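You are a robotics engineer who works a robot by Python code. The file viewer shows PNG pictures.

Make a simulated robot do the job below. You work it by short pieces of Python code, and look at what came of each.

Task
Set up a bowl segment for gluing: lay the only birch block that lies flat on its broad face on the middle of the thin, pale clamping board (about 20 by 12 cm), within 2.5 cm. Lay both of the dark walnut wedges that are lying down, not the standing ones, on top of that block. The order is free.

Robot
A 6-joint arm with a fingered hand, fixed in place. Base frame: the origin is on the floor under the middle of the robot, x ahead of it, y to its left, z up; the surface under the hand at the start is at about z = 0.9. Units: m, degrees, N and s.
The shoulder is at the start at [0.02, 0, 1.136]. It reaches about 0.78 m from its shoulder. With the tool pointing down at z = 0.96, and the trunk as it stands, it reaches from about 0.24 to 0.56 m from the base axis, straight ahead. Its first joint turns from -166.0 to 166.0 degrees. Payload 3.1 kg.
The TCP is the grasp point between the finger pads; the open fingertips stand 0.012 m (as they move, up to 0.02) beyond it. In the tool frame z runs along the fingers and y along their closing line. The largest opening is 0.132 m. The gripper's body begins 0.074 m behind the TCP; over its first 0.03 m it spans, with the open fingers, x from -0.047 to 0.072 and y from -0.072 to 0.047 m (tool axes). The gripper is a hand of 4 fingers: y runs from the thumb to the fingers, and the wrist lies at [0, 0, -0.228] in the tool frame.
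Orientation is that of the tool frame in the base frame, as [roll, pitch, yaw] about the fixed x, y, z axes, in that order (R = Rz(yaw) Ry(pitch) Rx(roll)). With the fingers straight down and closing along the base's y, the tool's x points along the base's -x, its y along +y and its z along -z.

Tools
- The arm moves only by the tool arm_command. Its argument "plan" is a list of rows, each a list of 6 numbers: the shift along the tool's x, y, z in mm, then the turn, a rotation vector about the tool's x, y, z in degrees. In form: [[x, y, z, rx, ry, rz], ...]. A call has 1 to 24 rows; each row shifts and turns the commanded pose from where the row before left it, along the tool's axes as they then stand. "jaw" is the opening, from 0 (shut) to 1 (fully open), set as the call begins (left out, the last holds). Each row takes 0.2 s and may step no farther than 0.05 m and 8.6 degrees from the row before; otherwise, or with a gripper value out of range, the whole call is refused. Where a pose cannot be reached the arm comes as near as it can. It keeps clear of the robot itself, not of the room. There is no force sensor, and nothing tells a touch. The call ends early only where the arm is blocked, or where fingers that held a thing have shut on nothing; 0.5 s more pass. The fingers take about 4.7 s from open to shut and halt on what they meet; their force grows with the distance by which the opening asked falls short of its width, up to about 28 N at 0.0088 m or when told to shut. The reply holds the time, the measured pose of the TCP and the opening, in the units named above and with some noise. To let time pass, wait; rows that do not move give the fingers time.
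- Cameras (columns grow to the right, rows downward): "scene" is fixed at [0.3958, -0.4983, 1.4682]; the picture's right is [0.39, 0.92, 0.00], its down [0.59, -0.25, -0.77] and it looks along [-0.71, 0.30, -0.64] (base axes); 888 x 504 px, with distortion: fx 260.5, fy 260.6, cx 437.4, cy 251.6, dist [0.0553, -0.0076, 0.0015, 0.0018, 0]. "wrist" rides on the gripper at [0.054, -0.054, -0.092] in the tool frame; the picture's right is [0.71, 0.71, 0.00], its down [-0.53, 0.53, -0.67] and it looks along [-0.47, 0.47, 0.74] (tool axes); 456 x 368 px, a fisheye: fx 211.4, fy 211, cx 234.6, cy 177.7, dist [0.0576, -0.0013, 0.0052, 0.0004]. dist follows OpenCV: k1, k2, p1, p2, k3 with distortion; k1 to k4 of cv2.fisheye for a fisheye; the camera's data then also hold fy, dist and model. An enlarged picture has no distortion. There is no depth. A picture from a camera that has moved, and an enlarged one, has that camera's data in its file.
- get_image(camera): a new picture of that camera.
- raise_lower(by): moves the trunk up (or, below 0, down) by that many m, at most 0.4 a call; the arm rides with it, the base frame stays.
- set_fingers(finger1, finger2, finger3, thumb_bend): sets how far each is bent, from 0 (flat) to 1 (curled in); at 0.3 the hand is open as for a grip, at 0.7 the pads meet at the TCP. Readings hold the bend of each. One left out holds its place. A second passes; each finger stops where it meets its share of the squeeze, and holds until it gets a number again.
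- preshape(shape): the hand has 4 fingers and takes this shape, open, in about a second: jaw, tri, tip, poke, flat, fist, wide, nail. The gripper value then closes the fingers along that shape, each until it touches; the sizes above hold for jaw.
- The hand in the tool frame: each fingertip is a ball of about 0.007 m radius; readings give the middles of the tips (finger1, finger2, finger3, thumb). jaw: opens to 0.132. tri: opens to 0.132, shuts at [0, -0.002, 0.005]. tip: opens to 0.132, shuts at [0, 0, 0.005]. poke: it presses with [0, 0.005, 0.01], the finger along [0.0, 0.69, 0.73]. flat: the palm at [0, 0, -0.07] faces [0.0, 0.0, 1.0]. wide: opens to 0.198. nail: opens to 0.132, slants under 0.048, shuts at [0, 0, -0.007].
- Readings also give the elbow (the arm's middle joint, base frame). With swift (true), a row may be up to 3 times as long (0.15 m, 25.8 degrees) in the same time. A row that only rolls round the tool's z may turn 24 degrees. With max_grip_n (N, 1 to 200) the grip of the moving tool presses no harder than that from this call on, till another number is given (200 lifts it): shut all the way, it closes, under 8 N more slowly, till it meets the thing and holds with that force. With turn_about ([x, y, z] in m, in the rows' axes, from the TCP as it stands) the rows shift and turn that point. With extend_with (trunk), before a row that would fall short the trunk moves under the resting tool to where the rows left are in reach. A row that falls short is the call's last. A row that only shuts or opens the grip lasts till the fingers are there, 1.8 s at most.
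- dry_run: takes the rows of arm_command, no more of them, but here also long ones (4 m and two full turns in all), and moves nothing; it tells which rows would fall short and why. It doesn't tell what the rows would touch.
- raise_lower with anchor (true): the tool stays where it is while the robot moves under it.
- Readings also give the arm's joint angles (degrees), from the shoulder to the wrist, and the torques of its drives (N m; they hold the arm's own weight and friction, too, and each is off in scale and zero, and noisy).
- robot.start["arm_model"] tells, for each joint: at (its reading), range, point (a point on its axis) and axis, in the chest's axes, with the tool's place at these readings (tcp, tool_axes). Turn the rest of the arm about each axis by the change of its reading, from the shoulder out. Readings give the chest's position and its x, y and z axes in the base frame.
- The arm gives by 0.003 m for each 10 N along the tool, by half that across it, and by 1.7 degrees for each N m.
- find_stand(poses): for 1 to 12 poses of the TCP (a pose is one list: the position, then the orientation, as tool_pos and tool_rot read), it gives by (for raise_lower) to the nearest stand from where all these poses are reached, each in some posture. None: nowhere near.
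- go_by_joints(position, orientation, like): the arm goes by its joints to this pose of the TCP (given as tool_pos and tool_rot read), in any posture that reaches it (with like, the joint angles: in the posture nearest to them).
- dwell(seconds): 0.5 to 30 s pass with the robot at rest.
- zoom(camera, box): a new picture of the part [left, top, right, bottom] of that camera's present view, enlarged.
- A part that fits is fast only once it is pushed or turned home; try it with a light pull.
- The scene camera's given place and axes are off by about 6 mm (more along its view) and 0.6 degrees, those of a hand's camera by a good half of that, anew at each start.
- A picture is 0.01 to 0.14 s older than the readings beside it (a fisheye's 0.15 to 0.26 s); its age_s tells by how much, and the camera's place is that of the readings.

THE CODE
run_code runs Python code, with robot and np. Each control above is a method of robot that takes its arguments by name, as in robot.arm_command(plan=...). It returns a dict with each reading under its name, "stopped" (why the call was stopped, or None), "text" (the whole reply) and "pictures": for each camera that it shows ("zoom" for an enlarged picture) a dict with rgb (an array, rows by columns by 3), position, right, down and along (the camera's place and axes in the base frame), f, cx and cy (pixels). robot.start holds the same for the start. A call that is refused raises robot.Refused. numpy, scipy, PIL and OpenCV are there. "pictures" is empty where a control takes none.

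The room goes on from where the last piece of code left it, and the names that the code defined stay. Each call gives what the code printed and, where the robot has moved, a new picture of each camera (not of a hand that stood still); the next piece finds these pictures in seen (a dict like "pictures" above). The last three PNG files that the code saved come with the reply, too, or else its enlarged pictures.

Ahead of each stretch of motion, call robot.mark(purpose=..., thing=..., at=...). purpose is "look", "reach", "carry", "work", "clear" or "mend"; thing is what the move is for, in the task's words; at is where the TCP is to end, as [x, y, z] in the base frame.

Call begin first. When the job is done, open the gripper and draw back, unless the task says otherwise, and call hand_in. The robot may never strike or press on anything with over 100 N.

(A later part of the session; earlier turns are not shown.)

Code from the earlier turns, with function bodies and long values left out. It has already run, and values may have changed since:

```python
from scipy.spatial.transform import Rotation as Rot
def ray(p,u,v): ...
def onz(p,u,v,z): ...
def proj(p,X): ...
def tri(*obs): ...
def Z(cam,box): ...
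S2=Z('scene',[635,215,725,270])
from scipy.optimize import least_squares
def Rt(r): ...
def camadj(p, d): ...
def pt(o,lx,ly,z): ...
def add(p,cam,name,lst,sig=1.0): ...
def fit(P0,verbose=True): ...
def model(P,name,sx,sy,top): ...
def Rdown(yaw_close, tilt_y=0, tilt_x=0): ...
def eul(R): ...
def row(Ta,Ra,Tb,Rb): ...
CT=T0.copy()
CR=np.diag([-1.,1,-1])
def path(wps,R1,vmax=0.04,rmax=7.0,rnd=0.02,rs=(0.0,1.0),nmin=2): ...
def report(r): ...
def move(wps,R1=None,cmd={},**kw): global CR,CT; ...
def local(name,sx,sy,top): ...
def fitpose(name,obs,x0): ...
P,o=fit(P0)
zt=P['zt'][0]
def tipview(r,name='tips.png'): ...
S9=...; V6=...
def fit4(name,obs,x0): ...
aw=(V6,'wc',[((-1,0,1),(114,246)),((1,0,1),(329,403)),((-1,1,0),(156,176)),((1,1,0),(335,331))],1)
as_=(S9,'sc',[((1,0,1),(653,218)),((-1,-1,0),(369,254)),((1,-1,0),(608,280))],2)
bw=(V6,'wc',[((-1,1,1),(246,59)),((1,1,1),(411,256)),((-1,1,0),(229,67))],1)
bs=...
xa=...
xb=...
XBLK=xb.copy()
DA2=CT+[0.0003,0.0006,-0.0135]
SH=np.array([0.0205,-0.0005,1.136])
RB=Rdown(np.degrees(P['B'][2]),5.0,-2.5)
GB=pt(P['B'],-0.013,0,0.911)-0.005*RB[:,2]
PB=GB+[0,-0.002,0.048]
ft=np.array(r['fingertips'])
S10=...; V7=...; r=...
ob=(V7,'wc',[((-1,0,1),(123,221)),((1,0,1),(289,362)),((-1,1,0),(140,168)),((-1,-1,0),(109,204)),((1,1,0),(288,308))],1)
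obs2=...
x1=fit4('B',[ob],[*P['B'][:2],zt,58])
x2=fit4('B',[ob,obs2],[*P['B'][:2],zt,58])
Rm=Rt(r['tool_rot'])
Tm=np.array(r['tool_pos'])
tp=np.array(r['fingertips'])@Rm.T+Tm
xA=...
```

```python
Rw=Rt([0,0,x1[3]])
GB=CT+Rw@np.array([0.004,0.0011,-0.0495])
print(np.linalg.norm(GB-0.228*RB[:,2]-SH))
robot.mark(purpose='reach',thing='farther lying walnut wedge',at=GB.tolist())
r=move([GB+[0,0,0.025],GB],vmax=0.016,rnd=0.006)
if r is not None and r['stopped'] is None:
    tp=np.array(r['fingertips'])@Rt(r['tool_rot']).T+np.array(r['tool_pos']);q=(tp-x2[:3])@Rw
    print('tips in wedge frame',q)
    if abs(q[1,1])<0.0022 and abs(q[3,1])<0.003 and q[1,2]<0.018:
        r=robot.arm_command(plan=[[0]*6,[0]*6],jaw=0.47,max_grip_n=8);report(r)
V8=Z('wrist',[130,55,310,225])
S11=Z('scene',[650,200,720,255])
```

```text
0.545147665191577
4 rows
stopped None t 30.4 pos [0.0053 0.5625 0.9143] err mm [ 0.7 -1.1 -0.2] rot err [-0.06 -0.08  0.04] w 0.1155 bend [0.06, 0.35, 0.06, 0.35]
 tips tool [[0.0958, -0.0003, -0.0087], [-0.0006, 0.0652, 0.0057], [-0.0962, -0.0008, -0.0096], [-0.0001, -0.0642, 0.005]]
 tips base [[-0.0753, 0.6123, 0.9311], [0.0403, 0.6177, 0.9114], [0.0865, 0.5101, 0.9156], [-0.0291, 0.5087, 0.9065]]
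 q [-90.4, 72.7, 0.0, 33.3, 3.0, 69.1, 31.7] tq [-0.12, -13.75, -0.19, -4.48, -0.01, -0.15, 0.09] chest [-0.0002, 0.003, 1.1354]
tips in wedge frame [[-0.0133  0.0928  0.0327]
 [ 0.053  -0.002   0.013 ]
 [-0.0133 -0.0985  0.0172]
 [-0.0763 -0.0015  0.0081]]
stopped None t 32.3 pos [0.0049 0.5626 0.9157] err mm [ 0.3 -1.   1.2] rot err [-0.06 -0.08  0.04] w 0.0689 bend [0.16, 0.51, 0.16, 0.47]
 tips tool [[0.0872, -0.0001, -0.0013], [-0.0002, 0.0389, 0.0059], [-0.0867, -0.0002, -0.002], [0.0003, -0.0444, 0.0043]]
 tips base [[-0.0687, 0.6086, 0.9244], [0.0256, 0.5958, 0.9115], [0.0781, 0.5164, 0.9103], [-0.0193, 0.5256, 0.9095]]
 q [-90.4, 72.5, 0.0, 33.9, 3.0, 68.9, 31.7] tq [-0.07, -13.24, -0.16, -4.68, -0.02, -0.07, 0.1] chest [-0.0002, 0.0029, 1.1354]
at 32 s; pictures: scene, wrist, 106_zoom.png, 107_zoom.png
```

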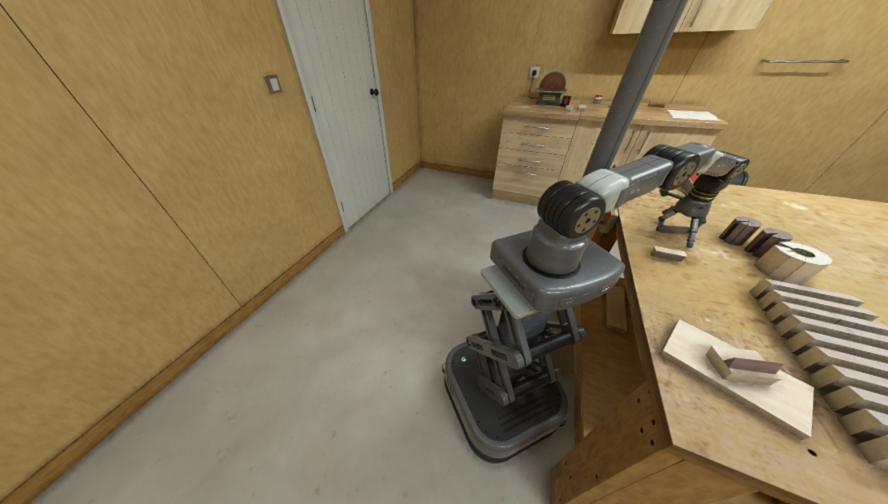

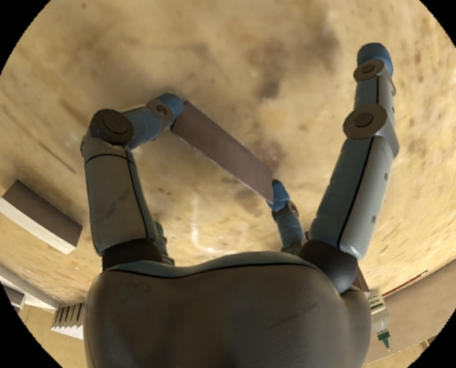

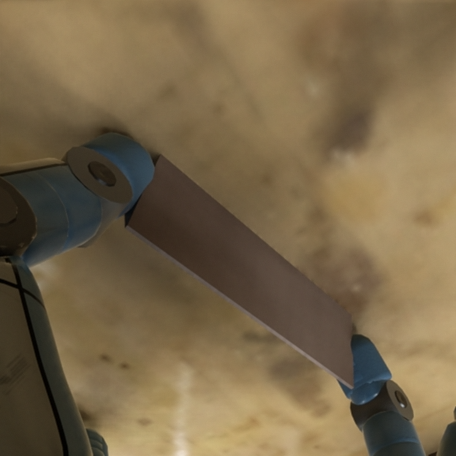

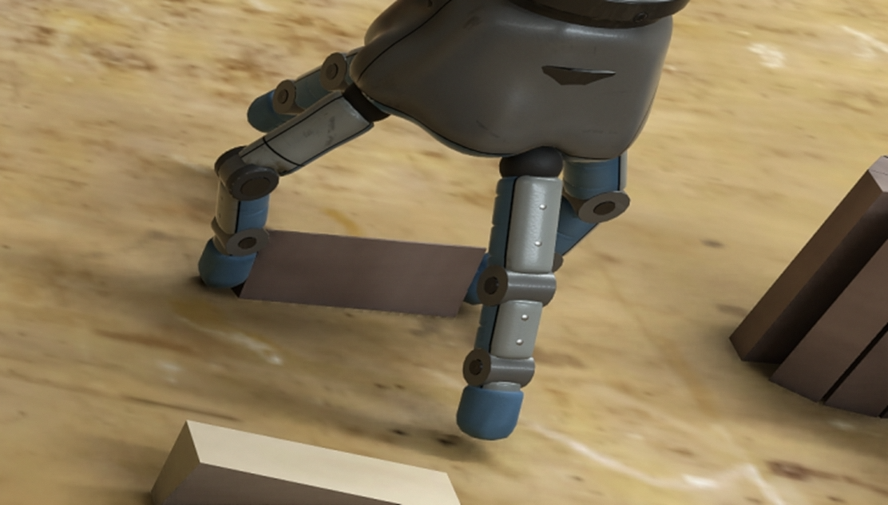

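```python
ob=(V8,'wc',[((-1,0,1),(125,227)),((1,0,1),(353,391)),((-1,1,0),(160,154)),((1,1,0),(352,316))],1)
xw=fitpose('B',[ob],[0.004,0.56,zt,0,0,58])
inB=Rt(r['tool_rot']).T@(xw[:3]-r['tool_pos']);print('in tool',inB)
RD=Rot.from_euler('z',XBLK[3]-xw[5],degrees=True).as_matrix()@CR
BC=np.array([*XBLK[:2],np.radians(XBLK[3])])
DB=pt(BC,0,0.012,0)-RD@inB;DB[2]=GB[2]+P['rd'][2]+P['bd'][2]
print(DB)
if abs(xw[3])<6 and abs(xw[4])<4:
    robot.mark(purpose='carry',thing='farther lying walnut wedge',at=DB.tolist())
    r=move([GB+[0.004,-0.016,0.075],DB+[0,0,0.052],DB+[0,0,0.012]],RD,vmax=0.036,rnd=0.014,rs=(0.15,0.85))
    V9=Z('wrist',[130,45,320,225])
    S12=Z('scene',[690,320,810,410])
```

```text
B [ 0.0019  0.5602  0.8999  0.1109 -0.0771 57.498 ] rms 0.41
in tool [-0.0001 -0.0043  0.0157]
[0.3611 0.18   0.9588]
22 rows
stopped None t 37.8 pos [0.362  0.1778 0.9735] err mm [ 0.9 -2.2  2.7] rot err [-0.26  0.38 -0.12] w 0.0795 bend [0.27, 0.51, 0.28, 0.42]
 tips tool [[0.0754, -0.0004, 0.0034], [0.0003, 0.0378, 0.0052], [-0.075, 0.0003, 0.0033], [-0.0004, -0.0451, 0.0049]]
 tips base [[0.2962, 0.2146, 0.9769], [0.3801, 0.2112, 0.9697], [0.427, 0.1416, 0.9634], [0.3398, 0.1388, 0.9669]]
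 q [-24.4, 29.9, 0.0, 102.3, 7.1, 49.2, -40.7] tq [-0.37, -9.55, -0.22, -3.51, 0.04, 0.09, 0.11] chest [0.0002, 0.0011, 1.1357]
at 38 s; pictures: scene, wrist, 111_zoom.png, 112_zoom.png
```

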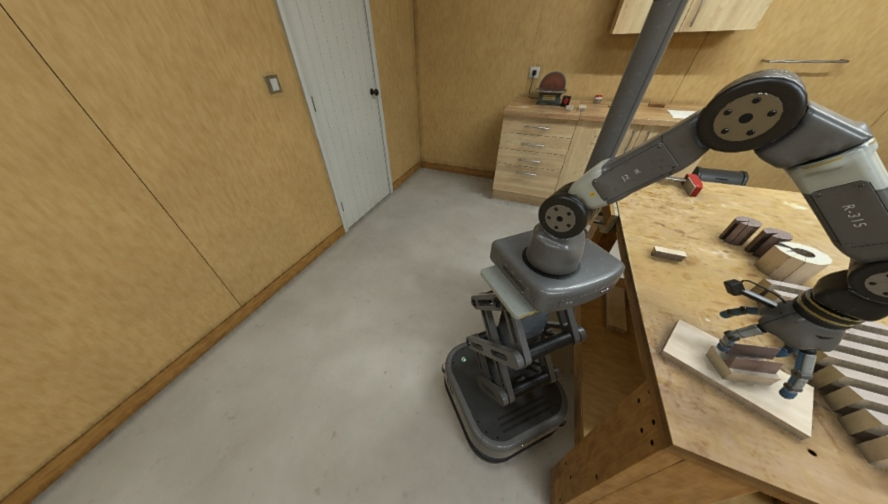

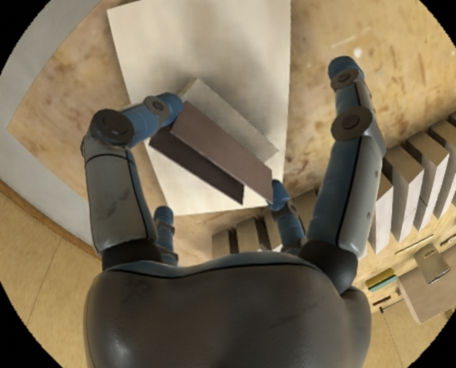

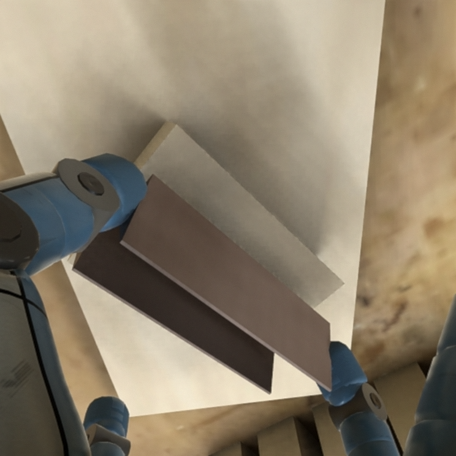

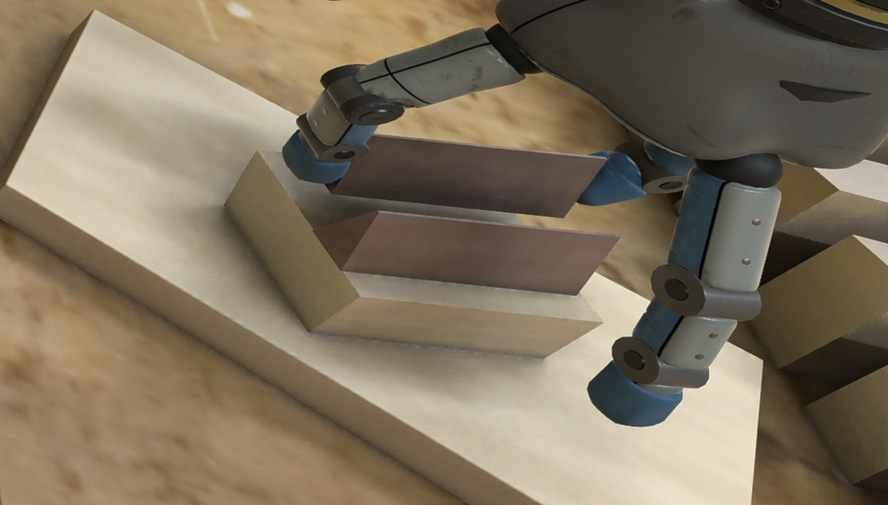

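```python
aw=(V9,'wc',[((-1,0,1),(121,242)),((1,0,1),(331,392)),((-1,1,0),(153,174)),((1,1,0),(330,322))],1)
as_=(S12,'sc',[((1,0,1),(607,157)),((-1,-1,0),(333,194)),((1,-1,0),(563,217))],2)
bw=(V9,'wc',[((-1,1,1),(176,123)),((1,1,1),(344,283))],1)
fitpose('B',[aw],[0.358,0.177,0.957,0,0,60])
for ob in ([aw],[as_],[aw,as_]): xw=fit4('B',ob,[0.358,0.177,0.957,60])
xb=fit4('blk',[bw,bs],XBLK)
fit4('A',[(V9,'wc',[((-1,0,1),(72,268)),((1,0,1),(271,393)),((1,1,0),(273,335))][:2],1),(S12,'sc',[((-1,0,1),(378,211)),((1,0,1),(620,236)),((-1,1,0),(313,230)),((-1,-1,0),(342,271)),((1,-1,0),(575,295))],2)],xA)
rel=Rt([0,0,xb[3]]).T@(xw[:3]-xb[:3])-[0,0,P['bd'][2]];print('wedge in block',rel)
```

```text
B [ 0.3607  0.1778  0.958   0.5368  0.5612 60.1628] rms 0.58
B [ 0.3611  0.1779  0.9577 60.4118] rms 0.76
B [ 0.3611  0.1762  0.9566 60.4874] rms 0.34
B [ 0.3613  0.1779  0.9569 60.542 ] rms 1.35
blk [ 0.3695  0.172   0.9153 60.1474] rms 0.84
A [ 0.3788  0.1649  0.9432 60.6921] rms 1.41
wedge in block [0.001  0.01   0.0146]
at 38 s; pictures: none, as the robot has not moved
```

```python
DB2=CT+Rt([0,0,xb[3]])@np.array([-0.001,0.0017,-0.0147])
robot.mark(purpose='carry',thing='farther lying walnut wedge',at=DB2.tolist())
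r=move([DB2],vmax=0.005)
UP=CT+[0,0,0.12]
robot.mark(purpose='clear',thing='farther lying walnut wedge',at=UP.tolist())
r=robot.arm_command(plan=[[0]*6],jaw=0.85);report(r)
ft=np.array(r['fingertips'])
if ft[3,1]<-0.054 and ft[1,1]>0.048:
    r=move([UP],cmd=dict(jaw=1.0),vmax=0.03)
S13=Z('scene',[655,300,835,445])
V10=Z('wrist',[140,70,300,230])
S14=Z('scene',[620,190,860,330])
```

```text
4 rows
stopped None t 38.8 pos [0.3601 0.1784 0.9595] err mm [ 0.9 -1.5  3.4] rot err [-0.35  0.2  -0.22] w 0.0795 bend [0.27, 0.51, 0.28, 0.42]
 tips tool [[0.0754, -0.0004, 0.0034], [0.0003, 0.0378, 0.0052], [-0.075, 0.0003, 0.0033], [-0.0004, -0.0451, 0.0049]]
 tips base [[0.2943, 0.2153, 0.9627], [0.3782, 0.2118, 0.9557], [0.4251, 0.1421, 0.9497], [0.3378, 0.1394, 0.9529]]
 q [-24.5, 31.3, 0.0, 103.5, 7.5, 46.5, -41.1] tq [-0.88, -7.41, -0.15, -2.73, 0.03, -0.08, 0.13] chest [0.0, 0.0009, 1.1357]
stopped None t 40.3 pos [0.3594 0.1802 0.957 ] err mm [0.2 0.3 0.9] rot err [-0.3   0.29 -0.22] w 0.1111 bend [0.07, 0.36, 0.06, 0.36]
 tips tool [[0.0936, -0.0003, -0.0063], [0.0, 0.063, 0.0051], [-0.0969, 0.0001, -0.0085], [-0.0009, -0.0619, 0.0051]]
 tips base [[0.2785, 0.2254, 0.9716], [0.3903, 0.2353, 0.9542], [0.444, 0.1321, 0.9569], [0.3292, 0.1264, 0.9496]]
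 q [-24.5, 31.4, 0.0, 103.6, 7.5, 46.3, -41.2] tq [-0.11, -9.6, -0.22, -3.45, 0.03, 0.05, 0.1] chest [0.0002, 0.0011, 1.1357]
6 rows
stopped None t 42.0 pos [0.3577 0.1795 1.0765] err mm [-1.5 -0.4  0.4] rot err [-0.35  0.2  -0.22] w 0.1313 bend [0.09, 0.3, 0.06, 0.3]
 tips tool [[0.0922, -0.0001, -0.0055], [-0.0004, 0.0732, 0.0046], [-0.0969, 0.0001, -0.0085], [-0.0004, -0.0732, 0.0049]]
 tips base [[0.278, 0.2242, 1.09], [0.394, 0.2432, 1.0746], [0.4423, 0.1314, 1.0765], [0.3215, 0.1161, 1.0689]]
 q [-24.7, 19.7, 0.0, 94.1, 5.8, 67.4, -38.1] tq [-0.06, -7.95, -0.26, -4.3, 0.06, 0.12, 0.06] chest [0.0001, 0.001, 1.1357]
at 42 s; pictures: scene, wrist, 119_zoom.png, 120_zoom.png, 121_zoom.png
```

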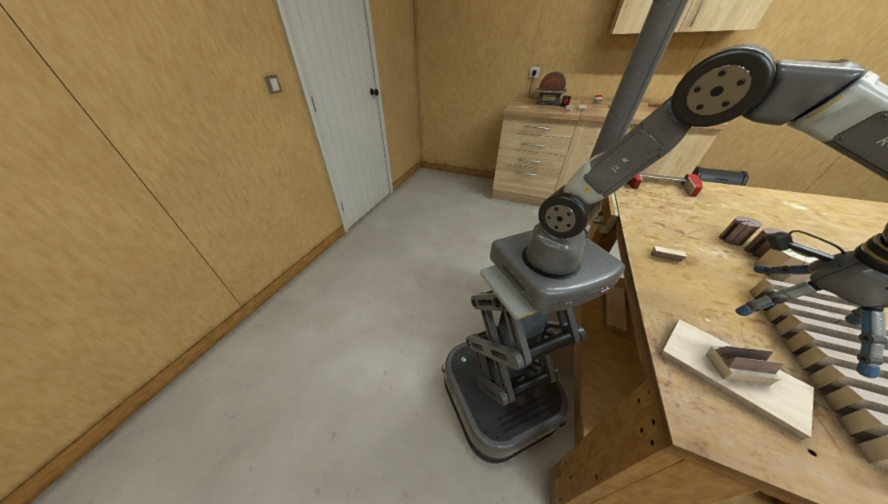

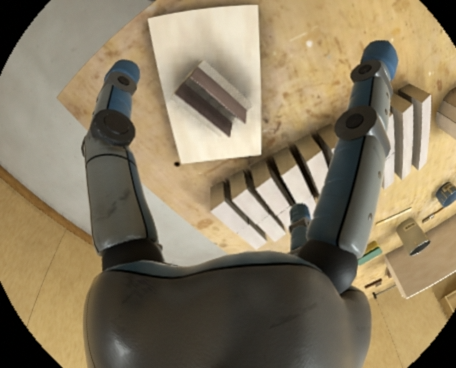

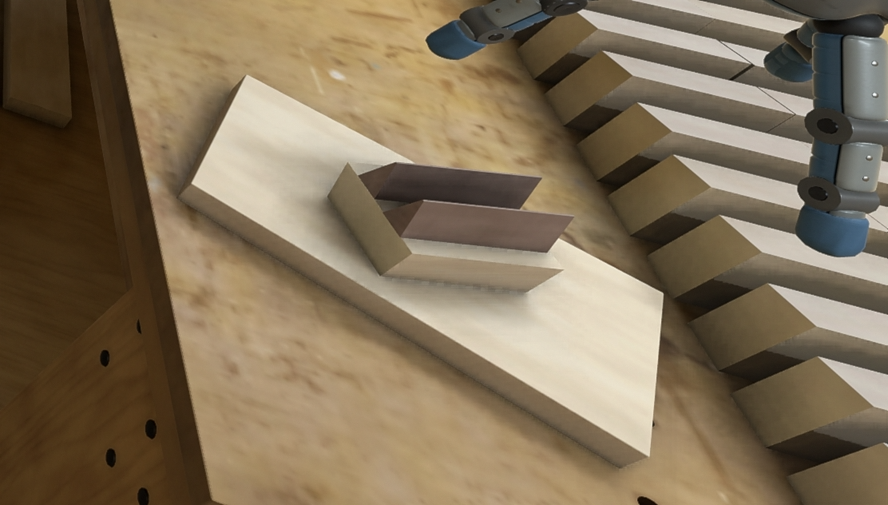

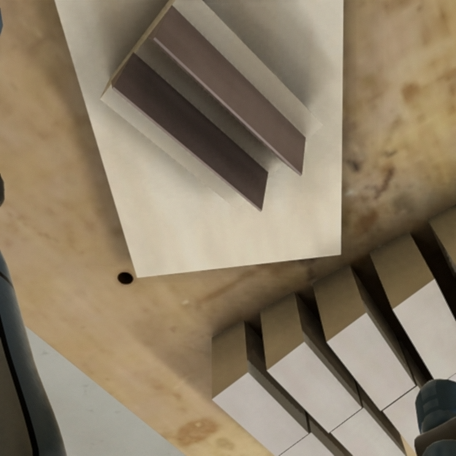

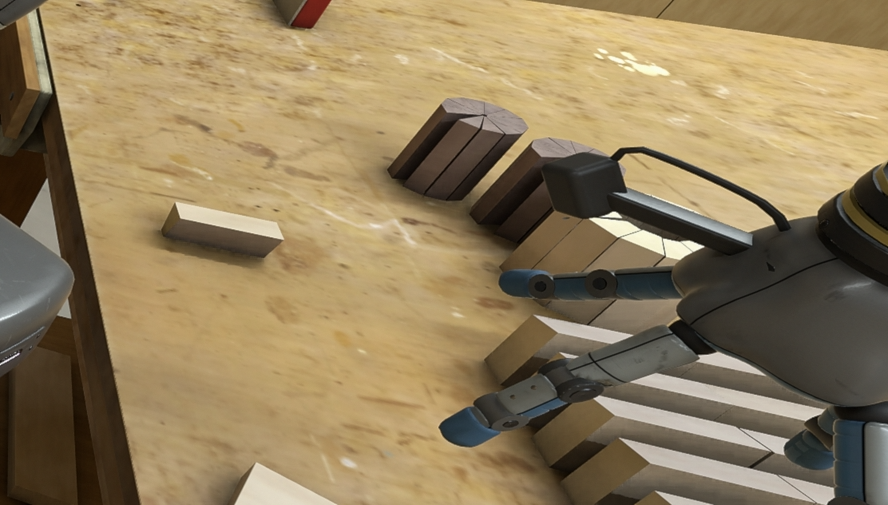

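Request:
hand_in()

```text
Handed in.
```

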